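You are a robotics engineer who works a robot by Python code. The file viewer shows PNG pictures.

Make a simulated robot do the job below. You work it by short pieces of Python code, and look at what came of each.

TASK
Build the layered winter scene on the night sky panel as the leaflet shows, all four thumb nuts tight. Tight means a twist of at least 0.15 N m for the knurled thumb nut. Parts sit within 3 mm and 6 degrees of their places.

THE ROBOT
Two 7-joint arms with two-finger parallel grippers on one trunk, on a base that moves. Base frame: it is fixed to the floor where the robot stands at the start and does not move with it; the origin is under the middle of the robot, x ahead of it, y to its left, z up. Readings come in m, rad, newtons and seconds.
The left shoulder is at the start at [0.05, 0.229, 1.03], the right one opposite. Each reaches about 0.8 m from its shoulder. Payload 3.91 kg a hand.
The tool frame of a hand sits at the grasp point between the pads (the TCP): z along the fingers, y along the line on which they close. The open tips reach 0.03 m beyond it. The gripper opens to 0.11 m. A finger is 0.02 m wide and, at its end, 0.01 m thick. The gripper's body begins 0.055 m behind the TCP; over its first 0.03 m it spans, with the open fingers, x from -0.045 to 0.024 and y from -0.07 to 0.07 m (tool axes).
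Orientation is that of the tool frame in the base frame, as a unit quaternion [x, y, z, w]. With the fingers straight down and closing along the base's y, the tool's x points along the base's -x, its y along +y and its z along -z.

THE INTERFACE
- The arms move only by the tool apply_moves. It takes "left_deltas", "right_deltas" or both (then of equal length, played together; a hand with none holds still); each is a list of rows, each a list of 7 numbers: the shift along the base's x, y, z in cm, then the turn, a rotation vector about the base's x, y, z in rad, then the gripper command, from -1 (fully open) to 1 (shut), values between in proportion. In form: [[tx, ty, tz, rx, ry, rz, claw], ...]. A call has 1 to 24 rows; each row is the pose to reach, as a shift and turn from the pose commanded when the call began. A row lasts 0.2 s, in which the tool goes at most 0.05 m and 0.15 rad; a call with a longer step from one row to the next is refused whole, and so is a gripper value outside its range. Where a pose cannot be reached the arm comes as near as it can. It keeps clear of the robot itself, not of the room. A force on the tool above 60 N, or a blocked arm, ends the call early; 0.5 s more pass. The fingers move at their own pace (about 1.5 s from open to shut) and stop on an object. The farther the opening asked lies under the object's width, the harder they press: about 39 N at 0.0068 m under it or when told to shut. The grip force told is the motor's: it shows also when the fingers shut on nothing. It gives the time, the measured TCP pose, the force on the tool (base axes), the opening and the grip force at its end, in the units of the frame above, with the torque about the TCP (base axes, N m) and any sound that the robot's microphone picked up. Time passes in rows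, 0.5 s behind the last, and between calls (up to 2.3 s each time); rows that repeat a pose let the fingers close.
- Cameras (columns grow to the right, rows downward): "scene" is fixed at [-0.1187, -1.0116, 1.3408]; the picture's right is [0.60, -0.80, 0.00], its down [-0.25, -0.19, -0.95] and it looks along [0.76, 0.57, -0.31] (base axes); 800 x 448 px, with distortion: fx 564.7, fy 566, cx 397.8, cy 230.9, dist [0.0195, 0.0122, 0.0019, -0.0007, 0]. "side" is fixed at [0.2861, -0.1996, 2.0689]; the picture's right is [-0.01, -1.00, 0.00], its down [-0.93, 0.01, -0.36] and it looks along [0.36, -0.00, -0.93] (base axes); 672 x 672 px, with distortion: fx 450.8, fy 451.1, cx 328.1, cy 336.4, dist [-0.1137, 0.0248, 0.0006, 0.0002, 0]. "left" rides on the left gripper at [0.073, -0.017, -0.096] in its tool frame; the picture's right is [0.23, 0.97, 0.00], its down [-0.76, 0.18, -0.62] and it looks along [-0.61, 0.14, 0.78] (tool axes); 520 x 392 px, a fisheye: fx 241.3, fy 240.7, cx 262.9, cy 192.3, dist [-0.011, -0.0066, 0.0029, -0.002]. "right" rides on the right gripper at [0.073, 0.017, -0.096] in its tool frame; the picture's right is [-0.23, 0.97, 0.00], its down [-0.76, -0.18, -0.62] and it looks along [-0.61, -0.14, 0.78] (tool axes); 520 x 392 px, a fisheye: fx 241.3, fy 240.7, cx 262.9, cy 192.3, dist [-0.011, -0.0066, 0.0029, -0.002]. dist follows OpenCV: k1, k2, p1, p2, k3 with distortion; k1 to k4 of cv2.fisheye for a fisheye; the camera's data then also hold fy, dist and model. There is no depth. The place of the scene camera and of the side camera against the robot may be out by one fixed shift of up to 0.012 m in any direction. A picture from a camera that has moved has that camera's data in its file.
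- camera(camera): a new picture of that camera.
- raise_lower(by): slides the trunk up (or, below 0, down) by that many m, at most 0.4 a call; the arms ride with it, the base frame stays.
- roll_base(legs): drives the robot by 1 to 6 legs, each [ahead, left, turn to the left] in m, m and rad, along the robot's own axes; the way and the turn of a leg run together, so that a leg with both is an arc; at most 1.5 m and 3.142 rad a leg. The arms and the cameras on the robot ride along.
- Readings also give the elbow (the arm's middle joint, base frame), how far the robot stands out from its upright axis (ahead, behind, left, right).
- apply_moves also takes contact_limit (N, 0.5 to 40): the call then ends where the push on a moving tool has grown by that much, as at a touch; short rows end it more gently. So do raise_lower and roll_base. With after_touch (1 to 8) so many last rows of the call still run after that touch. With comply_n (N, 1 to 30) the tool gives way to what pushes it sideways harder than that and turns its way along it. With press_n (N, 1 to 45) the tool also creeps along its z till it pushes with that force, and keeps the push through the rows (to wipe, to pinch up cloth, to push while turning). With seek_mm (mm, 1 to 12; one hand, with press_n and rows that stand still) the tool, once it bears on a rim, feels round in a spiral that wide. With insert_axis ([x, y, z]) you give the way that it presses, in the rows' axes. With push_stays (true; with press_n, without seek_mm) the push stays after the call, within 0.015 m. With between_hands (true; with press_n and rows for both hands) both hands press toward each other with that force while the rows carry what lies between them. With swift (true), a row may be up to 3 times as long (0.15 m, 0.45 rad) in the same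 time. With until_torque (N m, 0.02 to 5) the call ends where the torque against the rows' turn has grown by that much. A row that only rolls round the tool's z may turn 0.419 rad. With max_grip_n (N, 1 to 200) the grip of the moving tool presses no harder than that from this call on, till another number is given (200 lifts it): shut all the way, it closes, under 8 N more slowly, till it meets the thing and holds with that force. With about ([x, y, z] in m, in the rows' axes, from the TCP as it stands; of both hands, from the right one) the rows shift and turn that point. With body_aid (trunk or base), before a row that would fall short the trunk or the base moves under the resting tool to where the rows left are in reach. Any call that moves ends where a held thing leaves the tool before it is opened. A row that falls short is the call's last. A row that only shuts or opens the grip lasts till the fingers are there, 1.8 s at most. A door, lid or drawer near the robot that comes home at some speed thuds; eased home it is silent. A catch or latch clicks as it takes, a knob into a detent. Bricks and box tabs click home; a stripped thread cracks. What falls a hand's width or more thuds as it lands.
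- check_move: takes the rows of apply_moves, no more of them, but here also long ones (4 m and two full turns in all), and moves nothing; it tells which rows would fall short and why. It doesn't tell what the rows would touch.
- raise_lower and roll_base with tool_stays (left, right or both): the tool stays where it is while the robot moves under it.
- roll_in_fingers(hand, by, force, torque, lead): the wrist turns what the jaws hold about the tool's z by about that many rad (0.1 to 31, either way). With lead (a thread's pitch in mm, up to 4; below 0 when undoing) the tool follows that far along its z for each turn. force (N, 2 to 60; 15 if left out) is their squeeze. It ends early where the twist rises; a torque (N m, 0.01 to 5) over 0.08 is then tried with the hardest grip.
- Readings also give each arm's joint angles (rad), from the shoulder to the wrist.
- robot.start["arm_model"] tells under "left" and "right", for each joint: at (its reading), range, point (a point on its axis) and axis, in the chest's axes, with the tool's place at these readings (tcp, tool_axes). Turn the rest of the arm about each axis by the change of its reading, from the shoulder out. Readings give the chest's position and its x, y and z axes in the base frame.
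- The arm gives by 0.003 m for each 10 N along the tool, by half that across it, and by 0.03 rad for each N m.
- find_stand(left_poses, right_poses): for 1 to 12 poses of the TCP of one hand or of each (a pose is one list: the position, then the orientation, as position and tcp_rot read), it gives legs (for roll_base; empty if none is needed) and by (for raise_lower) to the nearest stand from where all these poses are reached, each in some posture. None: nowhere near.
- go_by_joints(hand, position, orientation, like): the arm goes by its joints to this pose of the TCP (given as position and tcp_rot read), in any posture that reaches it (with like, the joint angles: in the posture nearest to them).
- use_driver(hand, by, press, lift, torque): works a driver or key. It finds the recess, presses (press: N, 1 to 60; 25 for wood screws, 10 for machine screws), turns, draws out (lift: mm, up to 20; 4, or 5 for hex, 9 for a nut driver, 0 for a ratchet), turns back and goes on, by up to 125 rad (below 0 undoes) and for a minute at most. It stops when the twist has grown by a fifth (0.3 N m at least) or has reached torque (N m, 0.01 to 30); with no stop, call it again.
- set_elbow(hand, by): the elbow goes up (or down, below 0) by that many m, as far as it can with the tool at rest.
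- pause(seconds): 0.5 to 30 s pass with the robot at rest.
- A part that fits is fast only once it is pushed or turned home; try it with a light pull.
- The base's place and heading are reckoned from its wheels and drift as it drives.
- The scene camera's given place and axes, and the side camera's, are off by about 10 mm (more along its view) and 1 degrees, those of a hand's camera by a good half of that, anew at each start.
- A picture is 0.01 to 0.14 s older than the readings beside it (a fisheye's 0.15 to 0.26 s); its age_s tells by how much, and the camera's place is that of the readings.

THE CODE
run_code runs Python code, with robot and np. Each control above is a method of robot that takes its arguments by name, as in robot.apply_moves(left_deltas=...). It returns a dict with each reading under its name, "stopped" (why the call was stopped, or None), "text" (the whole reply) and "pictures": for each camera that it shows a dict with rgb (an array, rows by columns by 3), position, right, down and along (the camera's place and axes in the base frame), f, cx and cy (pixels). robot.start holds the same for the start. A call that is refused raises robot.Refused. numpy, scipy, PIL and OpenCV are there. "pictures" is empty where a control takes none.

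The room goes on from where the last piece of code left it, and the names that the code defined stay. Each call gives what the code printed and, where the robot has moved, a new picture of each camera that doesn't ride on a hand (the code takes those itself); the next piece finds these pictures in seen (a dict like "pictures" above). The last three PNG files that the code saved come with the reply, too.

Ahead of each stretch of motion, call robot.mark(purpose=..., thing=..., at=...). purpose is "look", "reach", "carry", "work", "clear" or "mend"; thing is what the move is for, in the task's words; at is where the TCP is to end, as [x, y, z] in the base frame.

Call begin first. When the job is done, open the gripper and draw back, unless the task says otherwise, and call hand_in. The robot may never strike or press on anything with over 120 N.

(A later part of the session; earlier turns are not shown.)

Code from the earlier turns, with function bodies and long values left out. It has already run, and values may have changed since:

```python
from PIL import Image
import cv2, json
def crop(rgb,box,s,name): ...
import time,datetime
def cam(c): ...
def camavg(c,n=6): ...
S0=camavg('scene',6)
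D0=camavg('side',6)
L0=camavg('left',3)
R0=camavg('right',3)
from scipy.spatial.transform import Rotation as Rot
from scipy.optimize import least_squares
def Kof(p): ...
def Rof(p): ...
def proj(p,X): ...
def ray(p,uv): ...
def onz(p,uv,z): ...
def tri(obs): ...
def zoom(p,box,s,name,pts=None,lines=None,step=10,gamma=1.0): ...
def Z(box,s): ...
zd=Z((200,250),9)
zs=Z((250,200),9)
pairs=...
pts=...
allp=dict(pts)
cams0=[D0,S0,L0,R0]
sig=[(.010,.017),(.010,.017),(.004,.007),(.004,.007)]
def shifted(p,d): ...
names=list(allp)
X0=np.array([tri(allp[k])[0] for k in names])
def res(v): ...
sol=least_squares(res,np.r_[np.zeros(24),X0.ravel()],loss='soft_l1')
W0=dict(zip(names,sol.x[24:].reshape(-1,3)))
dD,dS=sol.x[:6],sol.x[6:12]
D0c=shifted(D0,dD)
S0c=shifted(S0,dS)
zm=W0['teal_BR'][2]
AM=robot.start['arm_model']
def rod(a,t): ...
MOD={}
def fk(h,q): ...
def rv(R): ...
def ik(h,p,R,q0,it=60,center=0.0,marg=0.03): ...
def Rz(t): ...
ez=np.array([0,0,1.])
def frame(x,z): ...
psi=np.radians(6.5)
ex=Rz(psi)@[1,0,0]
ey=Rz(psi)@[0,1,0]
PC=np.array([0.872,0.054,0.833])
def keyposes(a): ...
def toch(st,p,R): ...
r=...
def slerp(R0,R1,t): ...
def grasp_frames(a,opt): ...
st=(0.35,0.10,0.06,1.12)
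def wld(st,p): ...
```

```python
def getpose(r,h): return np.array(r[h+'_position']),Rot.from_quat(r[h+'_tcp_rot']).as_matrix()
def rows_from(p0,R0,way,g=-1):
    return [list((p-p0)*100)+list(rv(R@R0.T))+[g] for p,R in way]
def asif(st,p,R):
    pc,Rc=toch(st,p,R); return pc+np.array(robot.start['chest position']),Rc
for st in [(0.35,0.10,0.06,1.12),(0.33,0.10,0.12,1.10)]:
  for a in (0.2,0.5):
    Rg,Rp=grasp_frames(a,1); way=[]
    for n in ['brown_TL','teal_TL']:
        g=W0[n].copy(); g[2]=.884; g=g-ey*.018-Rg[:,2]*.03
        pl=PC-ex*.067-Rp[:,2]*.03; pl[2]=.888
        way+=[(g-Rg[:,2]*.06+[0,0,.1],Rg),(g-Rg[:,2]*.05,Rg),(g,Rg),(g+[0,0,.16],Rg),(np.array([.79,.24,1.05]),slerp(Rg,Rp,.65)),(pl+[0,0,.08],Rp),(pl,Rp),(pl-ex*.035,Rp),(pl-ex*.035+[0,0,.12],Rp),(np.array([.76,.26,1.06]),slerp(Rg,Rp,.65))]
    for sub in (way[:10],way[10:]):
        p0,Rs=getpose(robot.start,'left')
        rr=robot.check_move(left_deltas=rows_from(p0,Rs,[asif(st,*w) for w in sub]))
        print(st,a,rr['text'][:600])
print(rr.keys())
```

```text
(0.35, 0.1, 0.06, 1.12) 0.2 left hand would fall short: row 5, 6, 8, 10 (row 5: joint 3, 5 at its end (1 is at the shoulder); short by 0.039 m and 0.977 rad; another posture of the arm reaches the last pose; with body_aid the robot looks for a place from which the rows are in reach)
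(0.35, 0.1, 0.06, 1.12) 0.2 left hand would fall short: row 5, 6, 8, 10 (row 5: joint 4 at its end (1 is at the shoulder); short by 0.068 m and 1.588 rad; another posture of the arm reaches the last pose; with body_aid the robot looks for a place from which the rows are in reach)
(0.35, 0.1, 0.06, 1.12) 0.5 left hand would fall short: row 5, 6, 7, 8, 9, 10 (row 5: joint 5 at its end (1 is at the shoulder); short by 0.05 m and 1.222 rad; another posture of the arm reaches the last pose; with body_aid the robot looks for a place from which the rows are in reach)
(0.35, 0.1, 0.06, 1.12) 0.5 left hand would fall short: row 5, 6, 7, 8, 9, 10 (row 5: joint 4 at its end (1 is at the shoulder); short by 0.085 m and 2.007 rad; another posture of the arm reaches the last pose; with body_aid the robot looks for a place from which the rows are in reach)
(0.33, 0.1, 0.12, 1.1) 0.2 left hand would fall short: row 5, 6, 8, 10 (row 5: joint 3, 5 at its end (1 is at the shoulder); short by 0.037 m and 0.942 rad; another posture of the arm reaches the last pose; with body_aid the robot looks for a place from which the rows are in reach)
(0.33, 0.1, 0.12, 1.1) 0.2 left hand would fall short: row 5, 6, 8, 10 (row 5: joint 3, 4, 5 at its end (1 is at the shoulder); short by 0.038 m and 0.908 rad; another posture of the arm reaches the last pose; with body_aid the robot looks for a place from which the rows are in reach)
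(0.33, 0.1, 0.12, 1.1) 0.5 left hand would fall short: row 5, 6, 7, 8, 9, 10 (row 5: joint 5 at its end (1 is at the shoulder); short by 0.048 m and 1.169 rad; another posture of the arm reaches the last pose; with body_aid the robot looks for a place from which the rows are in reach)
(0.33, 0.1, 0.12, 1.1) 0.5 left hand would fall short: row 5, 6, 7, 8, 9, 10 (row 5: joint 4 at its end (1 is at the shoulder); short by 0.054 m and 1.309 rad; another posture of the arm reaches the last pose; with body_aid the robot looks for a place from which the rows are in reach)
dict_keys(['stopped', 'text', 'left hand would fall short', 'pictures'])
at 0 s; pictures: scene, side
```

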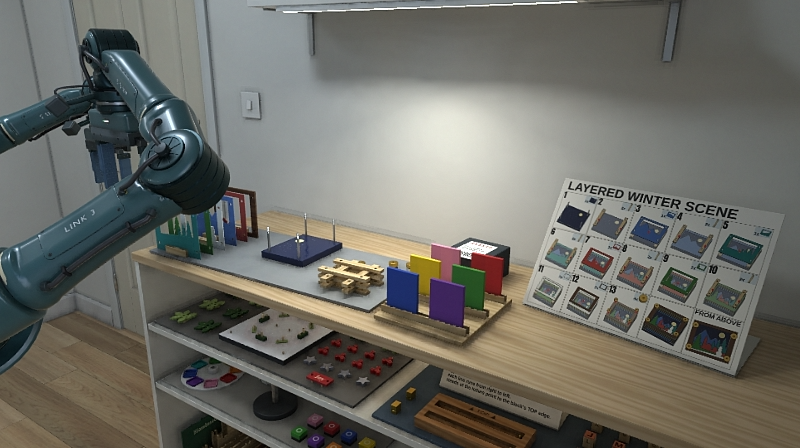

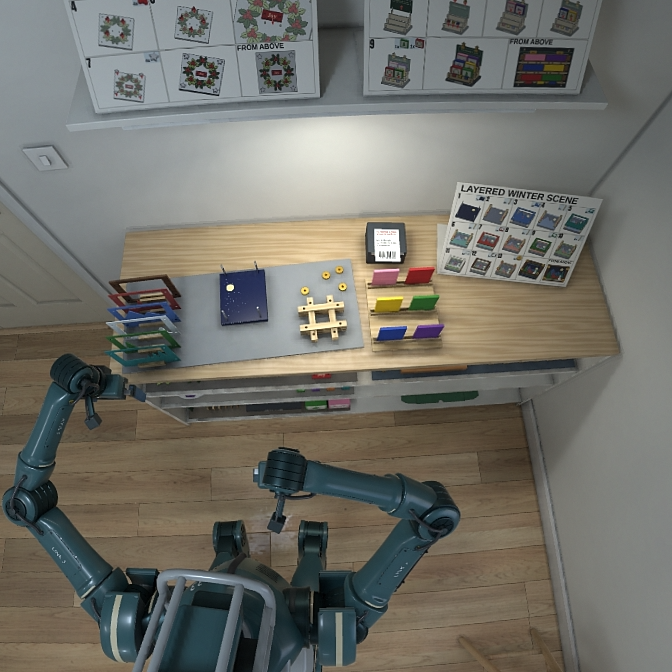

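```python
def sdbox(Pp,c,R,hs):
    d=np.abs((Pp-c)@R)-hs; return np.linalg.norm(np.maximum(d,0),axis=1)+np.minimum(d.max(1),0)
ZM=0.815
rc=(W0['teal_BL']+W0['brown_BR'])/2; rc[2]=ZM+.069
OBS={'table':(np.array([.6186+.27+.0,0.44-.77,.405])+[.02,0,0],Rz(.0604),np.array([.27,.785,.41])),
     'rack':(rc,Rz(psi),np.array([.108,.086,.07])),
     'panel':(np.array([PC[0],PC[1],ZM+.043]),Rz(psi),np.array([.085,.07,.043])),
     'pile':(np.array([.797,-.185,ZM+.02]),Rz(psi),np.array([.068,.068,.02])),
     'tiles':(np.array([.83,-.44,ZM+.05]),Rz(.06),np.array([.13,.11,.055])),
     'shelf':(np.array([1.06,-.3,1.44]),Rz(.06),np.array([.11,.65,.03]))}
def grid(*a): return np.array(np.meshgrid(*a)).reshape(3,-1).T
GB=grid(np.linspace(-.045,.024,4),np.linspace(-.07,.07,5),np.linspace(-.125,-.055,3))
def spheres(h,st,q,held=None):
    x,R,Pj,A=fk(h,q); out={}
    out['upper']=(np.linspace(Pj[1],Pj[3],6),.055); out['elbow']=(Pj[3][None],.07); out['fore']=(np.linspace(Pj[3],Pj[5],10),.047); out['wrist']=(np.linspace(Pj[5],x-R[:,2]*.13,3),.055)
    out['body']=(x+GB@R.T,0.); out['cam']=((x+R@[.085,-.02 if h=='left' else .02,-.11])[None],.028)
    out['fing']=(x+grid([0],[-.012,.012],np.linspace(-.05,.02,4))@R.T,.01)
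    if held is not None: out['held']=(x+held@R.T,0.)
    return {k:(v[0]@Rz(st[2]).T+[st[0],st[1],st[3]],v[1]) for k,v in out.items()}
def clear(h,st,q,held=None,skip=()):
    s=spheres(h,st,q,held); best=[]
    for k,(Pp,r) in s.items():
        for o,b in OBS.items():
            if (k,o) in skip: continue
            best.append((round(float(sdbox(Pp,*b).min()-r),3),k,o))
        if k not in('upper',): best.append((round(float(sdbox(Pp,np.array([st[0],st[1],st[3]-.15]),Rz(st[2]),np.array([.06,.07,.3])).min()-.09-r),3),k,'torso'))
    return sorted(best)
def swivel(h,st,p,R,q0,n=40,step=.12):
    pc,Rc=toch(st,p,R); q,e,_=ik(h,pc,Rc,q0); out=[]
    if e>1e-3: return out
    for sg in(-1,1):
        qq=q.copy(); prev=None; lst=[]
        for i in range(n):
            x,Rx,Pj,A=fk(h,qq); J=np.r_[np.cross(A,x-Pj).T,A.T]; nv=np.linalg.svd(J)[2][-1]
            nv=nv*sg*np.sign(nv[0]) if prev is None else nv*np.sign(nv@prev); prev=nv
            q2=qq+nv*step
            if (q2<MOD[h]['rng'][:,0]+.03).any() or (q2>MOD[h]['rng'][:,1]-.03).any(): break
            qq,e,_=ik(h,pc,Rc,q2); lst.append(qq)
        out=out+lst if sg==1 else lst[::-1]+[q]
    return out
for st,a in [((0.35,0.10,0.06,1.12),.5),((0.34,0.08,0.10,1.10),.4)]:
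    Rg,Rp=grasp_frames(a,1); pl=PC-ex*.067-Rp[:,2]*.03; pl[2]=.89
    print(st,a)
    for q in swivel('left',st,pl,Rp,[0.04,0.11,-0.86,1.97,-0.8,-0.51,-0.73],step=.25):
        print(q.round(2),wld(st,fk('left',q)[2][3]).round(2),clear('left',st,q,skip=[('body','table'),('fing','panel'),('body','panel')])[:3])
```

```text
(0.35, 0.1, 0.06, 1.12) 0.5
[-0.34 -0.37 -0.5   1.95  0.16 -0.26 -2.21] [0.31 0.21 0.85] [(-0.129, 'fore', 'torso'), (-0.122, 'elbow', 'torso'), (0.02, 'wrist', 'table')]
[-0.32 -0.33 -0.52  1.95  0.01 -0.26 -2.02] [0.32 0.22 0.84] [(-0.12, 'fore', 'torso'), (-0.11, 'elbow', 'torso'), (0.02, 'wrist', 'table')]
[-0.29 -0.29 -0.55  1.95 -0.14 -0.26 -1.83] [0.32 0.23 0.83] [(-0.112, 'fore', 'torso'), (-0.099, 'elbow', 'torso'), (0.02, 'wrist', 'table')]
[-0.26 -0.25 -0.58  1.95 -0.29 -0.27 -1.64] [0.33 0.24 0.83] [(-0.103, 'fore', 'torso'), (-0.087, 'elbow', 'torso'), (0.02, 'wrist', 'table')]
[-0.23 -0.2  -0.61  1.95 -0.44 -0.29 -1.45] [0.34 0.26 0.82] [(-0.092, 'fore', 'torso'), (-0.074, 'elbow', 'torso'), (0.02, 'wrist', 'table')]
[-0.19 -0.15 -0.65  1.95 -0.58 -0.32 -1.25] [0.35 0.27 0.82] [(-0.08, 'fore', 'torso'), (-0.059, 'elbow', 'torso'), (0.02, 'wrist', 'table')]
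[-0.15 -0.09 -0.7   1.95 -0.7  -0.37 -1.07] [0.36 0.29 0.81] [(-0.066, 'fore', 'torso'), (-0.041, 'elbow', 'torso'), (0.02, 'wrist', 'table')]
[-0.08 -0.02 -0.76  1.95 -0.81 -0.44 -0.89] [0.38 0.31 0.81] [(-0.047, 'fore', 'torso'), (-0.02, 'elbow', 'torso'), (0.02, 'wrist', 'table')]
[-0.    0.06 -0.84  1.95 -0.88 -0.53 -0.72] [0.4  0.34 0.81] [(-0.028, 'fore', 'torso'), (0.003, 'elbow', 'torso'), (0.02, 'wrist', 'table')]
[ 0.1   0.14 -0.94  1.95 -0.92 -0.63 -0.57] [0.43 0.36 0.81] [(-0.007, 'fore', 'torso'), (0.02, 'wrist', 'table'), (0.024, 'cam', 'rack')]
[ 0.21  0.21 -1.06  1.95 -0.93 -0.74 -0.44] [0.46 0.38 0.82] [(0.012, 'fore', 'torso'), (0.02, 'wrist', 'table'), (0.024, 'cam', 'rack')]
[ 0.34  0.27 -1.18  1.95 -0.93 -0.85 -0.32] [0.49 0.4  0.84] [(0.02, 'wrist', 'table'), (0.023, 'fore', 'table'), (0.024, 'cam', 'rack')]
[ 0.47  0.31 -1.32  1.95 -0.9  -0.96 -0.21] [0.52 0.42 0.85] [(0.01, 'elbow', 'table'), (0.02, 'wrist', 'table'), (0.022, 'fore', 'table')]
[ 0.61  0.34 -1.46  1.95 -0.87 -1.07 -0.11] [0.55 0.43 0.88] [(0.002, 'elbow', 'table'), (0.017, 'upper', 'table'), (0.02, 'wrist', 'table')]
[ 0.75  0.34 -1.6   1.95 -0.82 -1.17 -0.01] [0.58 0.43 0.9 ] [(0.004, 'elbow', 'rack'), (0.017, 'elbow', 'table'), (0.017, 'fore', 'rack')]
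[ 0.89  0.33 -1.74  1.95 -0.77 -1.27  0.09] [0.61 0.43 0.93] [(-0.021, 'elbow', 'rack'), (-0.008, 'fore', 'rack'), (-0.006, 'upper', 'rack')]
[ 1.03  0.3  -1.88  1.95 -0.71 -1.36  0.2 ] [0.64 0.42 0.96] [(-0.043, 'elbow', 'rack'), (-0.029, 'fore', 'rack'), (-0.028, 'upper', 'rack')]
[ 1.16  0.25 -2.01  1.95 -0.64 -1.45  0.31] [0.66 0.41 0.99] [(-0.032, 'elbow', 'rack'), (-0.03, 'fore', 'rack'), (-0.017, 'upper', 'rack')]
[ 1.28  0.18 -2.13  1.95 -0.56 -1.53  0.42] [0.68 0.39 1.02] [(-0.024, 'fore', 'rack'), (-0.002, 'elbow', 'rack'), (0.013, 'upper', 'rack')]
[ 1.4   0.1  -2.25  1.95 -0.46 -1.6   0.55] [0.69 0.37 1.05] [(-0.017, 'fore', 'rack'), (0.02, 'wrist', 'table'), (0.024, 'cam', 'rack')]
[ 1.5   0.01 -2.35  1.95 -0.36 -1.66  0.68] [0.69 0.34 1.08] [(-0.012, 'fore', 'rack'), (0.02, 'wrist', 'table'), (0.024, 'cam', 'rack')]
[ 1.6  -0.09 -2.45  1.95 -0.25 -1.7   0.82] [0.7  0.31 1.11] [(-0.0, 'fore', 'rack'), (0.02, 'wrist', 'table'), (0.024, 'cam', 'rack')]
(0.34, 0.08, 0.1, 1.1) 0.4
[-0.28 -0.34 -0.57  1.97 -0.37 -0.3  -1.65] [0.31 0.19 0.82] [(-0.119, 'fore', 'torso'), (-0.116, 'elbow', 'torso'), (0.02, 'wrist', 'table')]
[-0.25 -0.29 -0.6   1.97 -0.51 -0.33 -1.46] [0.32 0.21 0.81] [(-0.109, 'fore', 'torso'), (-0.101, 'elbow', 'torso'), (0.02, 'wrist', 'table')]
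[-0.2  -0.23 -0.64  1.97 -0.64 -0.37 -1.27] [0.33 0.23 0.8 ] [(-0.096, 'fore', 'torso'), (-0.083, 'elbow', 'torso'), (0.02, 'wrist', 'table')]
[-0.14 -0.16 -0.7   1.97 -0.75 -0.43 -1.09] [0.35 0.25 0.8 ] [(-0.078, 'fore', 'torso'), (-0.062, 'elbow', 'torso'), (0.02, 'wrist', 'table')]
[-0.07 -0.08 -0.76  1.97 -0.84 -0.51 -0.91] [0.36 0.27 0.79] [(-0.057, 'fore', 'torso'), (-0.038, 'elbow', 'torso'), (0.02, 'wrist', 'table')]
[ 0.02  0.01 -0.85  1.97 -0.89 -0.61 -0.76] [0.39 0.3  0.79] [(-0.032, 'fore', 'torso'), (-0.012, 'elbow', 'torso'), (0.02, 'wrist', 'table')]
[ 0.13  0.1  -0.95  1.97 -0.91 -0.72 -0.61] [0.42 0.33 0.79] [(-0.009, 'fore', 'torso'), (0.017, 'elbow', 'torso'), (0.02, 'wrist', 'table')]
[ 0.25  0.17 -1.06  1.97 -0.91 -0.84 -0.49] [0.45 0.36 0.8 ] [(0.014, 'fore', 'torso'), (0.02, 'wrist', 'table'), (0.025, 'fore', 'table')]
[ 0.38  0.23 -1.19  1.97 -0.89 -0.95 -0.37] [0.48 0.38 0.82] [(0.02, 'wrist', 'table'), (0.024, 'fore', 'table'), (0.027, 'cam', 'table')]
[ 0.51  0.27 -1.32  1.97 -0.86 -1.06 -0.26] [0.51 0.39 0.84] [(0.015, 'elbow', 'table'), (0.02, 'wrist', 'table'), (0.022, 'fore', 'table')]
[ 0.65  0.3  -1.45  1.97 -0.82 -1.16 -0.16] [0.54 0.4  0.86] [(-0.002, 'elbow', 'table'), (0.013, 'upper', 'table'), (0.02, 'wrist', 'table')]
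[ 0.79  0.31 -1.59  1.97 -0.76 -1.26 -0.05] [0.57 0.41 0.89] [(0.006, 'elbow', 'table'), (0.008, 'elbow', 'rack'), (0.02, 'wrist', 'table')]
[ 0.93  0.3  -1.72  1.97 -0.7  -1.35  0.05] [0.6  0.41 0.92] [(-0.019, 'elbow', 'rack'), (-0.004, 'upper', 'rack'), (0.004, 'fore', 'rack')]
[ 1.07  0.27 -1.86  1.97 -0.63 -1.44  0.16] [0.62 0.4  0.95] [(-0.043, 'elbow', 'rack'), (-0.028, 'upper', 'rack'), (-0.02, 'fore', 'rack')]
[ 1.2   0.22 -1.98  1.97 -0.56 -1.52  0.28] [0.64 0.39 0.98] [(-0.04, 'elbow', 'rack'), (-0.025, 'upper', 'rack'), (-0.023, 'fore', 'rack')]
[ 1.33  0.16 -2.1   1.97 -0.47 -1.59  0.4 ] [0.66 0.37 1.02] [(-0.015, 'fore', 'rack'), (-0.008, 'elbow', 'rack'), (0.007, 'upper', 'rack')]
[ 1.45  0.08 -2.22  1.97 -0.37 -1.65  0.54] [0.67 0.35 1.05] [(-0.008, 'fore', 'rack'), (0.02, 'wrist', 'table'), (0.026, 'elbow', 'rack')]
[ 1.55 -0.01 -2.32  1.97 -0.27 -1.69  0.67] [0.68 0.33 1.08] [(0.001, 'fore', 'rack'), (0.02, 'wrist', 'table'), (0.027, 'cam', 'table')]
[ 1.65 -0.11 -2.41  1.97 -0.15 -1.72  0.82] [0.68 0.3  1.11] [(0.014, 'fore', 'rack'), (0.02, 'wrist', 'table'), (0.027, 'cam', 'table')]
[ 1.74 -0.22 -2.49  1.97 -0.04 -1.74  0.96] [0.67 0.26 1.14] [(0.02, 'wrist', 'table'), (0.027, 'cam', 'table'), (0.03, 'fore', 'table')]
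at 0 s; pictures: none, as the robot has not moved
```

```python
print('chest front',onz(D0c,(243,557),1.0),onz(D0c,(243,557),.9),onz(D0c,(283,592),1.0))
res_=[]
t0=time.time()
for bx in (.33,.355):
 for by in (0.0,.04,.08):
  for th in (0.0,.1,.2):
   for cz in (1.12,1.19):
    st=(bx,by,th,cz)
    kn=min(.647-.05*p[1]-p[0] for p in [wld(st,np.array([.225,s*.18,0])) for s in(1,-1)])
    shR=wld(st,MOD['right']['pt'][1]); shL=wld(st,MOD['left']['pt'][1])
    dF=np.linalg.norm(PC+ex*.075+[0,0,.22]-shR); dN=np.linalg.norm(PC+ex*.075+ey*.05+[0,0,.28]-shR)
    if dF>.597 or kn<.03: continue
    for a in (.3,.5):
        Rg,Rp=grasp_frames(a,1); pl=PC-ex*.067-Rp[:,2]*.03; pl[2]=.89
        g=W0['brown_TL'].copy(); g[2]=.884; g=g-ey*.018-Rg[:,2]*.22; dB=np.linalg.norm(g-shL)
        if dB>.6: continue
        cl=[]
        for q in swivel('left',st,pl,Rp,[0.3,0.2,-1.1,1.97,-0.9,-0.8,-0.4],n=6,step=.25):
            c=[c for c in clear('left',st,q) if c[1] in('upper','elbow','fore') and c[1:]!=('fore','table')]; cl.append(c[0][0])
        if cl: res_.append((max(cl),sum(c>.01 for c in cl),st,a,round(kn,3),round(dF,3),round(dN,3),round(dB,3)))
for r_ in sorted(res_,reverse=True)[:30]: print(r_)
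print(time.time()-t0)
```

```text
chest front [[ 0.1639 -0.014   1.    ]] [[0.1523 0.0034 0.9   ]] [[ 0.0931 -0.1031  1.    ]]
(0.058, 10, (0.355, 0.0, 0.1, 1.12), 0.5, np.float64(0.058), np.float64(0.596), np.float64(0.613), np.float64(0.599))
(0.052, 6, (0.33, 0.08, 0.2, 1.12), 0.5, np.float64(0.063), np.float64(0.562), np.float64(0.572), np.float64(0.595))
(0.047, 7, (0.355, 0.04, 0.1, 1.19), 0.5, np.float64(0.056), np.float64(0.59), np.float64(0.597), np.float64(0.596))
(0.047, 6, (0.355, 0.04, 0.2, 1.12), 0.5, np.float64(0.04), np.float64(0.555), np.float64(0.569), np.float64(0.594))
(0.046, 7, (0.355, 0.04, 0.1, 1.12), 0.5, np.float64(0.056), np.float64(0.578), np.float64(0.592), np.float64(0.576))
(0.046, 6, (0.33, 0.08, 0.1, 1.12), 0.5, np.float64(0.079), np.float64(0.585), np.float64(0.596), np.float64(0.576))
(0.046, 5, (0.355, 0.08, 0.2, 1.19), 0.5, np.float64(0.038), np.float64(0.552), np.float64(0.555), np.float64(0.594))
(0.043, 5, (0.355, 0.08, 0.1, 1.19), 0.5, np.float64(0.054), np.float64(0.575), np.float64(0.578), np.float64(0.575))
(0.035, 5, (0.355, 0.08, 0.2, 1.12), 0.5, np.float64(0.038), np.float64(0.539), np.float64(0.55), np.float64(0.574))
(0.034, 4, (0.355, 0.08, 0.1, 1.12), 0.5, np.float64(0.054), np.float64(0.562), np.float64(0.573), np.float64(0.555))
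(0.028, 4, (0.33, 0.08, 0.1, 1.12), 0.3, np.float64(0.079), np.float64(0.585), np.float64(0.596), np.float64(0.593))
(0.027, 4, (0.355, 0.04, 0.1, 1.12), 0.3, np.float64(0.056), np.float64(0.578), np.float64(0.592), np.float64(0.595))
(0.026, 3, (0.355, 0.08, 0.1, 1.19), 0.3, np.float64(0.054), np.float64(0.575), np.float64(0.578), np.float64(0.598))
(0.024, 3, (0.355, 0.08, 0.0, 1.12), 0.5, np.float64(0.054), np.float64(0.585), np.float64(0.596), np.float64(0.538))
(0.022, 3, (0.355, 0.08, 0.2, 1.12), 0.3, np.float64(0.038), np.float64(0.539), np.float64(0.55), np.float64(0.591))
(0.015, 1, (0.355, 0.08, 0.1, 1.12), 0.3, np.float64(0.054), np.float64(0.562), np.float64(0.573), np.float64(0.573))
(0.01, 0, (0.355, 0.08, 0.0, 1.12), 0.3, np.float64(0.054), np.float64(0.585), np.float64(0.596), np.float64(0.557))
0.3675358295440674
at 0 s; pictures: none, as the robot has not moved
```

```python
st=(0.345,0.06,0.14,1.14); a=.5
Rg,Rp=grasp_frames(a,1)
DEP=.018
def heldpts(Rp):
    # layer points in tool frame
    pl=PC-ex*(.085-DEP)-Rp[:,2]*.03
    return np.array([(PC+ex*u+ey*v-pl)@Rp for u in np.linspace(-.085,.085,6) for v in np.linspace(-.068,.068,5)])
HL=heldpts(Rp)
pl=PC-ex*(.085-DEP)-Rp[:,2]*.03; pl[2]=.89
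for hv in (0,.04,.10):
  print('hover',hv)
  for q in swivel('left',st,pl+[0,0,hv],Rp,[0.3,0.2,-1.1,1.97,-0.9,-0.8,-0.4],n=4,step=.25):
    print(q.round(2),wld(st,fk('left',q)[2][3]).round(2),[c for c in clear('left',st,q) if c[1] in('upper','elbow','fore')][:3])
for n in ['blue_TL','teal_TL','brown_TL']:
  g=W0[n].copy(); g[2]=.884; g=g-ey*DEP-Rg[:,2]*.03
  qg,e,_=ik('left',*toch(st,g,Rg),[1.31,1.27,-1.62,1.56,-0.55,1.11,-1.66]); print(n,qg.round(2),e,clear('left',st,qg)[:4])
  qa,e,_=ik('left',*toch(st,g+[0,0,.17],Rg),qg)
  for hv in (.04,.10):
    qb,e2,_=ik('left',*toch(st,pl+[0,0,hv],Rp),[0.45,0.3,-1.25,2.0,-0.9,-0.8,-0.3]); print(' ',qa.round(2),qb.round(2),e,e2)
    for t in np.linspace(0,1,9):
        q=qa+(qb-qa)*t; print('    ',wld(st,fk('left',q)[0]).round(2),clear('left',st,q,HL)[:3])
```

```text
r 0.1
[ 0.02 -0.05 -0.73  2.15 -0.34 -0.65 -1.32] [0.39 0.27 0.83] [(-0.031, 'fore', 'torso'), (-0.029, 'elbow', 'torso'), (0.076, 'fore', 'rack')]
[ 0.1   0.04 -0.8   2.15 -0.43 -0.69 -1.13] [0.41 0.3  0.83] [(-0.007, 'fore', 'torso'), (0.001, 'elbow', 'torso'), (0.073, 'fore', 'rack')]
[ 0.2   0.12 -0.88  2.15 -0.49 -0.75 -0.95] [0.43 0.33 0.84] [(0.015, 'fore', 'torso'), (0.033, 'elbow', 'torso'), (0.069, 'fore', 'rack')]
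[ 0.31  0.2  -0.97  2.15 -0.54 -0.82 -0.79] [0.46 0.35 0.85] [(0.033, 'fore', 'torso'), (0.063, 'fore', 'rack'), (0.065, 'elbow', 'torso')]
[ 0.42  0.27 -1.08  2.15 -0.57 -0.89 -0.63] [0.49 0.38 0.87] [(0.047, 'fore', 'torso'), (0.051, 'elbow', 'table'), (0.056, 'fore', 'rack')]
[ 0.55  0.33 -1.2   2.15 -0.59 -0.97 -0.48] [0.51 0.4  0.89] [(0.04, 'elbow', 'table'), (0.049, 'fore', 'rack'), (0.055, 'upper', 'table')]
[ 0.69  0.37 -1.33  2.15 -0.59 -1.05 -0.34] [0.54 0.41 0.92] [(0.041, 'elbow', 'rack'), (0.042, 'fore', 'rack'), (0.044, 'elbow', 'table')]
[ 0.84  0.4  -1.46  2.15 -0.58 -1.12 -0.21] [0.57 0.42 0.95] [(0.019, 'elbow', 'rack'), (0.033, 'fore', 'rack'), (0.034, 'upper', 'rack')]
[ 0.98  0.4  -1.59  2.15 -0.56 -1.2  -0.09] [0.59 0.43 0.98] [(0.003, 'elbow', 'rack'), (0.017, 'fore', 'rack'), (0.018, 'upper', 'rack')]
blue_TL [ 1.27  1.1  -1.62  1.29 -0.48  1.26 -1.8 ] 9.472424913165199e-05 [(-0.023, 'fing', 'rack'), (0.041, 'body', 'rack'), (0.064, 'fing', 'table'), (0.064, 'wrist', 'rack')]
  [ 1.59  1.18 -1.54  1.42 -0.52  1.41 -1.42] [ 0.45  0.35 -1.22  2.02 -0.79 -0.84 -0.33] 2.8006416601279904e-05 3.7566248830075546e-06
     [0.78 0.42 1.07] [(0.032, 'held', 'rack'), (0.095, 'fing', 'rack'), (0.125, 'body', 'rack')]
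     [0.81 0.35 1.02] [(-0.012, 'held', 'rack'), (0.049, 'fing', 'rack'), (0.05, 'body', 'rack')]
     [0.84 0.28 0.98] [(-0.018, 'held', 'rack'), (0.002, 'body', 'rack'), (0.009, 'fing', 'rack')]
     [0.84 0.22 0.95] [(-0.037, 'body', 'rack'), (-0.018, 'wrist', 'rack'), (-0.008, 'fing', 'rack')]
     [0.84 0.16 0.93] [(-0.053, 'body', 'rack'), (-0.051, 'wrist', 'rack'), (-0.031, 'fore', 'rack')]
     [0.83 0.11 0.92] [(-0.067, 'wrist', 'rack'), (-0.059, 'fore', 'rack'), (-0.03, 'held', 'panel')]
     [0.81 0.07 0.92] [(-0.044, 'fore', 'rack'), (-0.038, 'wrist', 'rack'), (-0.014, 'held', 'panel')]
     [0.8  0.06 0.93] [(0.006, 'fing', 'panel'), (0.006, 'fore', 'rack'), (0.008, 'body', 'panel')]
     [0.78 0.06 0.93] [(0.007, 'fing', 'panel'), (0.024, 'cam', 'rack'), (0.029, 'held', 'panel')]
  [ 1.59  1.18 -1.54  1.42 -0.52  1.41 -1.42] [ 0.54  0.33 -1.19  2.15 -0.59 -0.96 -0.49] 2.8006416601279904e-05 6.982651948955162e-07
     [0.78 0.42 1.07] [(0.032, 'held', 'rack'), (0.095, 'fing', 'rack'), (0.125, 'body', 'rack')]
     [0.82 0.34 1.04] [(-0.0, 'held', 'rack'), (0.06, 'body', 'rack'), (0.062, 'fing', 'rack')]
     [0.84 0.27 1.01] [(0.001, 'held', 'rack'), (0.021, 'body', 'rack'), (0.036, 'fing', 'rack')]
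     [0.84 0.2  0.99] [(-0.01, 'body', 'rack'), (0.01, 'wrist', 'rack'), (0.025, 'held', 'panel')]
     [0.84 0.14 0.98] [(-0.031, 'body', 'rack'), (-0.014, 'wrist', 'rack'), (0.0, 'fore', 'rack')]
     [0.83 0.09 0.98] [(-0.028, 'wrist', 'rack'), (-0.02, 'fore', 'rack'), (0.008, 'body', 'rack')]
     [0.82 0.06 0.99] [(-0.03, 'fore', 'rack'), (-0.02, 'wrist', 'rack'), (-0.001, 'body', 'panel')]
     [0.8  0.05 0.99] [(0.008, 'fore', 'rack'), (0.022, 'wrist', 'rack'), (0.023, 'body', 'panel')]
     [0.78 0.06 0.99] [(0.026, 'cam', 'rack'), (0.04, 'elbow', 'table'), (0.049, 'body', 'panel')]
teal_TL [ 1.2   1.47 -1.66  1.78 -0.5   1.11 -1.84] 5.156463289786206e-07 [(-0.02, 'fing', 'rack'), (0.044, 'body', 'rack'), (0.064, 'fing', 'table'), (0.066, 'wrist', 'rack')]
  [ 1.48  1.58 -1.42  1.9  -0.51  1.34 -1.38] [ 0.45  0.35 -1.22  2.02 -0.79 -0.84 -0.33] 9.552574017775961e-05 3.7566248830075546e-06
     [0.65 0.4  1.07] [(0.032, 'held', 'rack'), (0.095, 'fing', 'rack'), (0.127, 'body', 'rack')]
     [0.71 0.35 1.04] [(0.002, 'held', 'rack'), (0.064, 'fing', 'rack'), (0.067, 'body', 'rack')]
     [0.75 0.3  1.01] [(-0.026, 'held', 'rack'), (0.019, 'body', 'rack'), (0.034, 'fing', 'rack')]
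     [0.77 0.24 0.98] [(-0.021, 'body', 'rack'), (0.008, 'wrist', 'rack'), (0.012, 'fing', 'rack')]
     [0.79 0.18 0.96] [(-0.049, 'body', 'rack'), (-0.025, 'wrist', 'rack'), (-0.007, 'fore', 'rack')]
     [0.8  0.14 0.95] [(-0.051, 'wrist', 'rack'), (-0.039, 'fore', 'rack'), (-0.034, 'body', 'rack')]
     [0.8  0.1  0.94] [(-0.049, 'wrist', 'rack'), (-0.041, 'fore', 'rack'), (-0.01, 'cam', 'rack')]
     [0.79 0.07 0.94] [(0.001, 'cam', 'rack'), (0.005, 'wrist', 'rack'), (0.007, 'fore', 'rack')]
     [0.78 0.06 0.93] [(0.007, 'fing', 'panel'), (0.024, 'cam', 'rack'), (0.029, 'held', 'panel')]
  [ 1.48  1.58 -1.42  1.9  -0.51  1.34 -1.38] [ 0.54  0.33 -1.19  2.15 -0.59 -0.96 -0.49] 9.552574017775961e-05 6.982651948955162e-07
     [0.65 0.4  1.07] [(0.032, 'held', 'rack'), (0.095, 'fing', 'rack'), (0.127, 'body', 'rack')]
     [0.71 0.35 1.05] [(0.012, 'held', 'rack'), (0.074, 'body', 'rack'), (0.075, 'fing', 'rack')]
     [0.75 0.28 1.03] [(-0.003, 'held', 'rack'), (0.04, 'body', 'rack'), (0.058, 'fing', 'rack')]
     [0.77 0.22 1.02] [(0.011, 'body', 'rack'), (0.032, 'wrist', 'rack'), (0.044, 'held', 'rack')]
     [0.79 0.17 1.01] [(-0.011, 'body', 'rack'), (0.008, 'wrist', 'rack'), (0.021, 'fore', 'rack')]
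     [0.79 0.12 1.  ] [(-0.011, 'wrist', 'rack'), (-0.01, 'body', 'rack'), (-0.003, 'fore', 'rack')]
     [0.79 0.09 1.  ] [(-0.022, 'wrist', 'rack'), (-0.014, 'fore', 'rack'), (0.019, 'body', 'rack')]
     [0.79 0.07 1.  ] [(0.013, 'fore', 'rack'), (0.017, 'wrist', 'rack'), (0.025, 'cam', 'rack')]
     [0.78 0.06 0.99] [(0.026, 'cam', 'rack'), (0.04, 'elbow', 'table'), (0.049, 'body', 'panel')]
brown_TL [ 1.3   0.75 -1.59  0.71 -0.47  1.49 -1.86] 3.7288515271530153e-06 [(-0.022, 'fing', 'rack'), (0.043, 'body', 'rack'), (0.064, 'fing', 'table'), (0.065, 'wrist', 'rack')]
  [ 1.61  0.86 -1.58  0.9  -0.5   1.57 -1.53] [ 0.45  0.35 -1.22  2.02 -0.79 -0.84 -0.33] 2.1085355358021792e-06 3.7566248830075546e-06
     [0.86 0.43 1.07] [(0.032, 'held', 'rack'), (0.095, 'fing', 'rack'), (0.126, 'body', 'rack')]
     [0.89 0.35 1.01] [(0.015, 'held', 'rack'), (0.036, 'fing', 'rack'), (0.04, 'body', 'rack')]
     [0.91 0.28 0.95] [(-0.01, 'body', 'rack'), (-0.0, 'wrist', 'rack'), (0.003, 'fing', 'rack')]
     [0.9  0.21 0.91] [(-0.049, 'wrist', 'rack'), (-0.035, 'body', 'rack'), (-0.02, 'fore', 'rack')]
     [0.89 0.14 0.89] [(-0.075, 'wrist', 'rack'), (-0.06, 'fore', 'rack'), (-0.038, 'held', 'panel')]
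     [0.86 0.09 0.89] [(-0.079, 'fore', 'rack'), (-0.065, 'wrist', 'rack'), (-0.041, 'held', 'panel')]
     [0.83 0.06 0.9 ] [(-0.046, 'fore', 'rack'), (-0.026, 'held', 'panel'), (-0.023, 'fing', 'panel')]
     [0.81 0.05 0.91] [(-0.008, 'fing', 'panel'), (-0.0, 'body', 'panel'), (0.002, 'held', 'panel')]
     [0.78 0.06 0.93] [(0.007, 'fing', 'panel'), (0.024, 'cam', 'rack'), (0.029, 'held', 'panel')]
  [ 1.61  0.86 -1.58  0.9  -0.5   1.57 -1.53] [ 0.54  0.33 -1.19  2.15 -0.59 -0.96 -0.49] 2.1085355358021792e-06 6.982651948955162e-07
     [0.86 0.43 1.07] [(0.032, 'held', 'rack'), (0.095, 'fing', 'rack'), (0.126, 'body', 'rack')]
     [0.9  0.35 1.02] [(0.019, 'held', 'rack'), (0.049, 'fing', 'rack'), (0.051, 'body', 'rack')]
     [0.91 0.26 0.98] [(0.009, 'body', 'rack'), (0.016, 'held', 'panel'), (0.019, 'wrist', 'rack')]
     [0.91 0.19 0.96] [(-0.019, 'wrist', 'rack'), (-0.016, 'body', 'rack'), (-0.007, 'held', 'panel')]
     [0.89 0.12 0.95] [(-0.04, 'wrist', 'rack'), (-0.026, 'fore', 'rack'), (-0.022, 'held', 'panel')]
     [0.87 0.07 0.95] [(-0.046, 'wrist', 'rack'), (-0.04, 'fore', 'rack'), (-0.006, 'held', 'panel')]
     [0.84 0.05 0.96] [(-0.046, 'fore', 'rack'), (-0.021, 'body', 'panel'), (-0.006, 'wrist', 'rack')]
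     [0.81 0.04 0.98] [(0.001, 'fore', 'rack'), (0.01, 'body', 'panel'), (0.027, 'wrist', 'rack')]
     [0.78 0.06 0.99] [(0.026, 'cam', 'rack'), (0.04, 'elbow', 'table'), (0.049, 'body', 'panel')]
at 0 s; pictures: none, as the robot has not moved
```

```python
LOG=[]
def show(r):
    global LAST
    LAST=r; LOG.append(r)
    keys=['time_s','stopped']+[h+'_'+k for h in('left','right') for k in('position','contact_force','wrist_torque','opening','finger_force','joint angles','elbow')]+['robot x, y, heading','chest position']
    print('; '.join(f"{k}={r[k]}" for k in keys if k in r))
    known=set(keys)|{'text','pictures','left_tcp_rot','right_tcp_rot','chest axes','stands out','trunk travel left (down, up)'}
    for k in r:
        if k not in known: print('  *',k,r[k])
    return r
PICS=[]
def snap(c,tag='',n=3):
    p=camavg(c,n); p['tag']=tag; p['cam']=c
    if c in('left','right'): p['tcp']=getpose(LAST,c); p['q']=np.array(LAST[c+'_joint angles']); p['open']=LAST[c+'_opening']
    p['r']={k:v for k,v in LAST.items() if k not in('pictures','text')}; p['id']=len(PICS)
    PICS.append(p); return p
robot.mark(purpose='reach',thing='the parts of the winter scene on the table',at=[0.69,-0.02,1.25])
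r=show(robot.raise_lower(by=0.11))
th=.141; V=np.array([[np.sin(th),-(1-np.cos(th))],[1-np.cos(th),np.sin(th)]])/th
al=np.linalg.solve(V,[.3435,.059]); print(al)
r=show(robot.roll_base(legs=[[float(al[0]),float(al[1]),th]]))
print(r['text'])
L1=snap('left','stand'); R1=snap('right','stand')
zoom(L1,(0,0,520,392),2.5,'a.png',step=50); zoom(R1,(0,0,520,392),2.5,'b.png',step=50)
```

```text
time_s=1.9; stopped=None; left_position=[0.5145, 0.3015, 1.1646]; left_contact_force=[-0.9, -0.4, -0.5]; left_wrist_torque=[0.0, 0.01, -0.01]; left_opening=0.11; left_finger_force=0.1; left_joint angles=[1.927, 0.752, -1.436, 1.258, -1.426, 2.007, -2.585]; left_elbow=[0.2741, 0.4273, 1.2249]; right_position=[0.3274, -0.1286, 1.2523]; right_contact_force=[0.6, -0.6, -0.7]; right_wrist_torque=[0.0, 0.0, -0.02]; right_opening=0.1101; right_finger_force=0.2; right_joint angles=[2.204, 0.597, -1.321, 1.747, -0.883, 2.011, -1.761]; right_elbow=[0.2607, -0.3876, 1.3013]; robot x, y, heading=[0.0015, 0.0011, -0.001]; chest position=[0.0002, 0.0003, 1.1394]
[0.3471 0.0347]
time_s=4.5; stopped=None; left_position=[0.8097, 0.4302, 1.1657]; left_contact_force=[-1.0, -0.3, 0.2]; left_wrist_torque=[0.01, -0.02, -0.01]; left_opening=0.11; left_finger_force=0.0; left_joint angles=[1.927, 0.752, -1.435, 1.258, -1.426, 2.009, -2.585]; left_elbow=[0.555, 0.5224, 1.2256]; right_position=[0.6843, -0.0207, 1.2521]; right_contact_force=[-0.9, 0.5, 1.1]; right_wrist_torque=[0.01, -0.01, -0.01]; right_opening=0.1101; right_finger_force=0.1; right_joint angles=[2.204, 0.597, -1.321, 1.747, -0.883, 2.011, -1.761]; right_elbow=[0.6569, -0.289, 1.3011]; robot x, y, heading=[0.3393, 0.0591, 0.138]; chest position=[0.3429, 0.0592, 1.1397]
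time_s: 4.5
left_position: [0.8097, 0.4302, 1.1657]
left_tcp_rot: [-0.071, 0.998, 0.0, 0.0]
left_contact_force: [-1.0, -0.3, 0.2]
left_wrist_torque: [0.01, -0.02, -0.01]
left_opening: 0.11
left_finger_force: 0.0
left_joint angles: [1.927, 0.752, -1.435, 1.258, -1.426, 2.009, -2.585]
left_elbow: [0.555, 0.5224, 1.2256]
right_position: [0.6843, -0.0207, 1.2521]
right_tcp_rot: [-0.07, 0.998, 0.001, 0.0]
right_contact_force: [-0.9, 0.5, 1.1]
right_wrist_torque: [0.01, -0.01, -0.01]
right_opening: 0.1101
right_finger_force: 0.1
right_joint angles: [2.204, 0.597, -1.321, 1.747, -0.883, 2.011, -1.761]
right_elbow: [0.6569, -0.289, 1.3011]
trunk travel left (down, up): [-0.36, 0.143]
robot x, y, heading: [0.3393, 0.0591, 0.138]
stands out: [0.562, 0.295, 0.49, 0.453]
chest position: [0.3429, 0.0592, 1.1397]
chest axes: [[0.9902, 0.1395, -0.0003], [-0.1395, 0.9902, -0.0001], [0.0003, 0.0002, 1.0]]
at 4 s; pictures: scene, side, a.png, b.png
```

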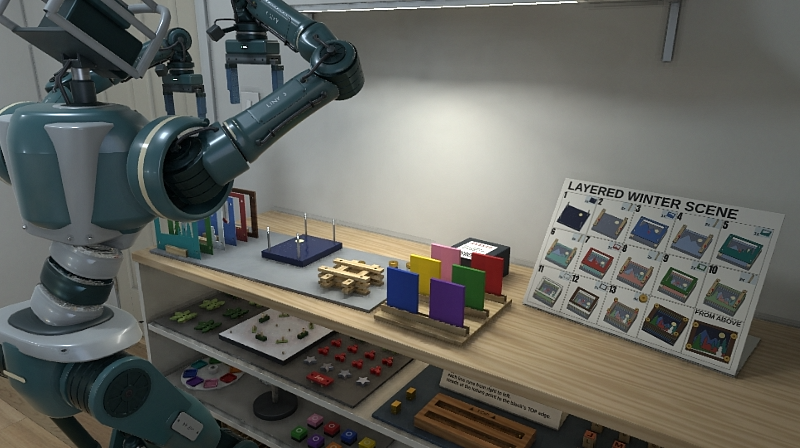

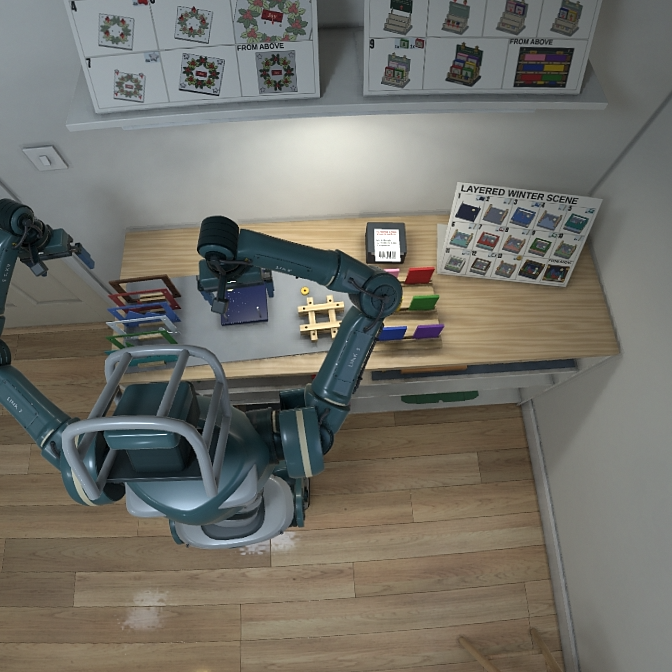

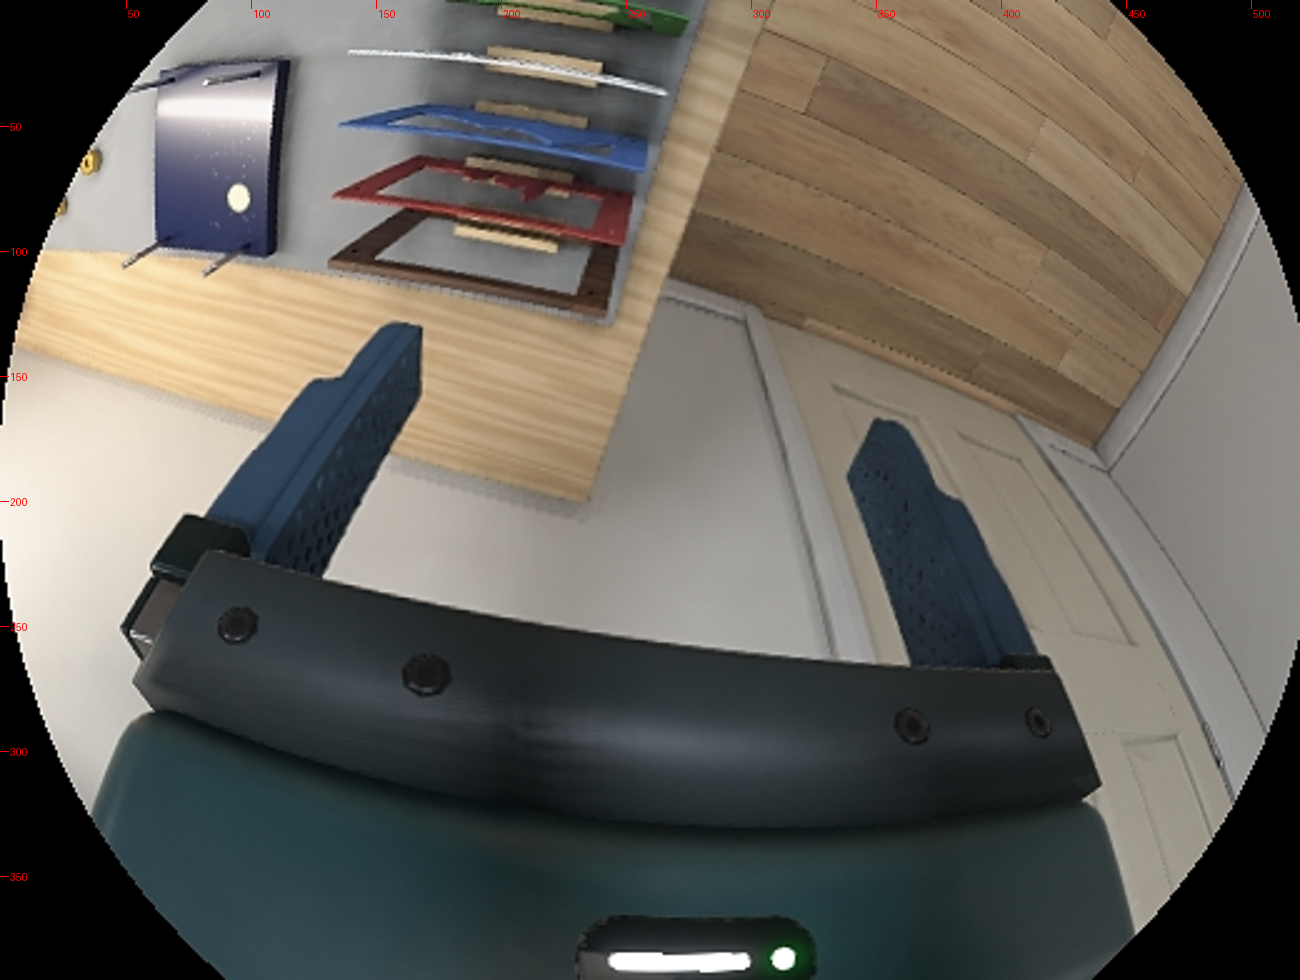

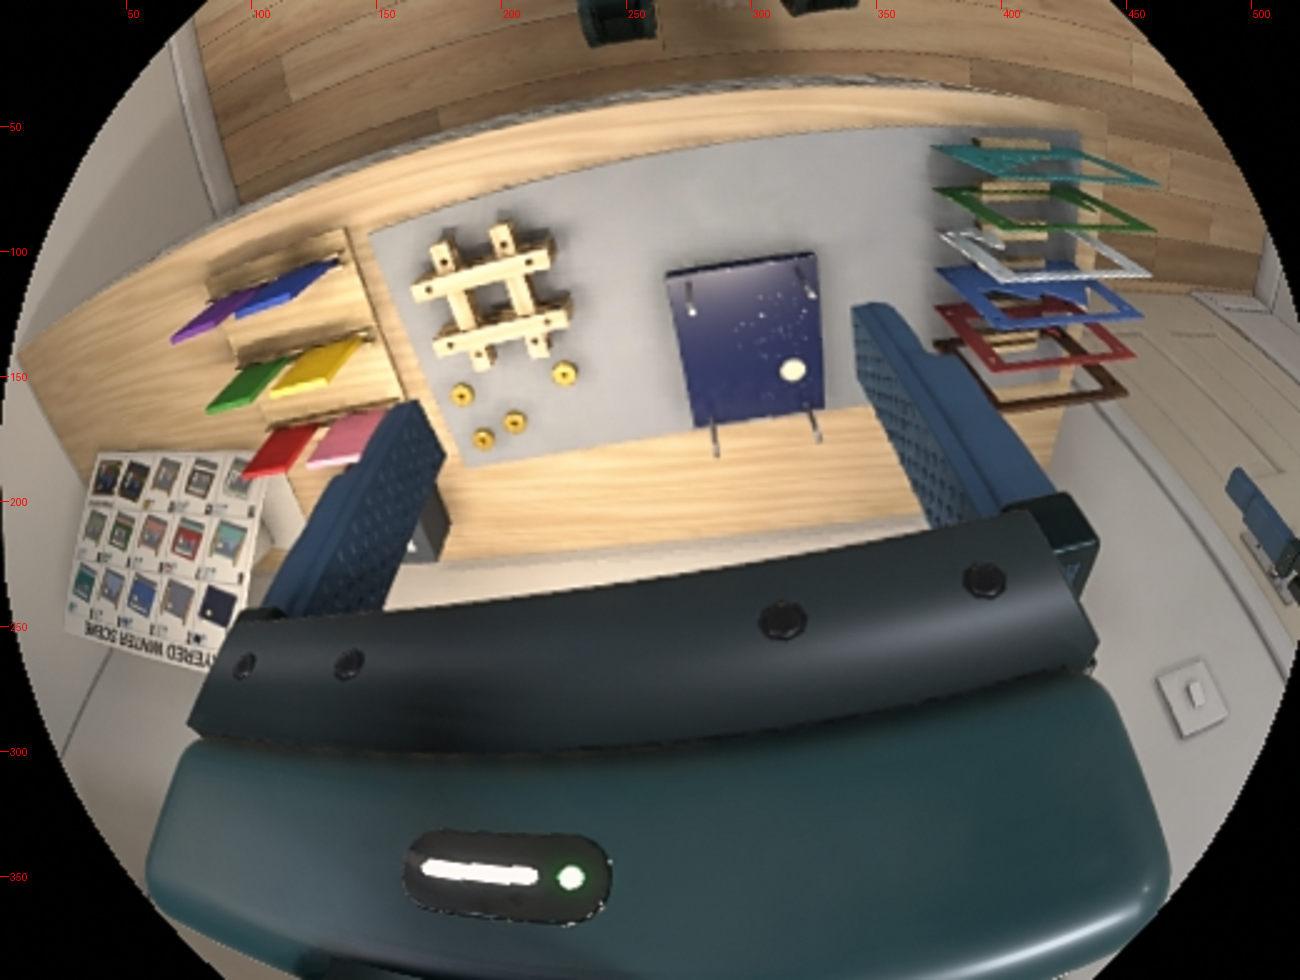

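```python
MOUNT={'left':np.array([.073,-.017,-.096]),'right':np.array([.073,.017,-.096])}
for p,h,r_ in [(L0,'left',robot.start),(L1,'left',LAST),(R0,'right',robot.start),(R1,'right',LAST)]:
    x,R=getpose(r_,h); print(h,R.T@(p['position']-x),(R.T@Rof(p)).T.ravel())
    q=r_[h+'_joint angles']; xf,Rf,_,_=fk(h,q); Rc=np.array(r_['chest axes']).T
    print('   fk-read',Rc@xf+r_['chest position']-x,rv(Rc@Rf@R.T))
def toolcam(p):
    x,R=p['tcp']; q=dict(p); q['position']=MOUNT[p['cam']].copy(); M=R.T@Rof(p); q['right'],q['down'],q['along']=M.T; return q
def finglines(o):
    ls=[]
    for s in(1,-1):
        ls.append(np.array([[.01,s*o/2,-.04],[.01,s*o/2,.03],[-.01,s*o/2,.03],[-.01,s*o/2,-.04]]))
        ls.append(np.array([[.01,s*o/2,.03],[.01,s*(o/2+.01),.03],[.01,s*(o/2+.01),.01]]))
    return ls
def dens(l,n=8): return np.concatenate([np.linspace(a,b,n) for a,b in zip(l,l[1:])])
tc=toolcam(R1); ls=[proj(tc,dens(l)) for l in finglines(.11)]
a=zoom(R1,(105,150,195,250),8,None,lines=ls,gamma=.6); b=zoom(R1,(330,110,420,210),8,None,lines=ls,gamma=.6)
def hcat(ims,name):
    W=sum(i.width for i in ims); H=max(i.height for i in ims); o=Image.new('RGB',(W,H)); x=0
    for i in ims: o.paste(i,(x,0)); x+=i.width
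    if name: o.save(name)
    return o
hcat([a,b],'a.png')
tc=toolcam(L1); ls=[proj(tc,dens(l)) for l in finglines(.11)]
hcat([zoom(L1,(95,120,185,220),8,None,lines=ls,gamma=.6),zoom(L1,(325,155,415,255),8,None,lines=ls,gamma=.6)],'b.png')
zoom(R1,(155,75,345,195),7.5,'c.png',pts=proj(R1,[W0[k] for k in W0]))
```

```text
left [ 0.0698 -0.0161 -0.0957] [ 0.2274  0.9738  0.0009 -0.7611  0.1783 -0.6236 -0.6074  0.1412  0.7817]
   fk-read [-0.0005  0.0013 -0.0004] [ 0.0019  0.0001 -0.0024]
left [ 0.0723 -0.0176 -0.0961] [ 0.2258  0.9742  0.0003 -0.7624  0.177  -0.6224 -0.6064  0.1403  0.7827]
   fk-read [ 0.0003 -0.0019 -0.0003] [ 0.0001  0.001  -0.0019]
right [ 0.0727  0.0179 -0.0951] [-0.2262  0.9741  0.0015 -0.7631 -0.1762 -0.6218 -0.6054 -0.1418  0.7832]
   fk-read [-0.0015  0.002  -0.0012] [-0.0015  0.0017  0.0007]
right [ 0.0717  0.0152 -0.0967] [-0.2277  0.9737  0.0005 -0.7622 -0.1779 -0.6224 -0.606  -0.1421  0.7827]
   fk-read [ 0.0015 -0.0019 -0.0006] [-0.0005  0.001  -0.0004]
at 4 s; pictures: a.png, b.png, c.png
```

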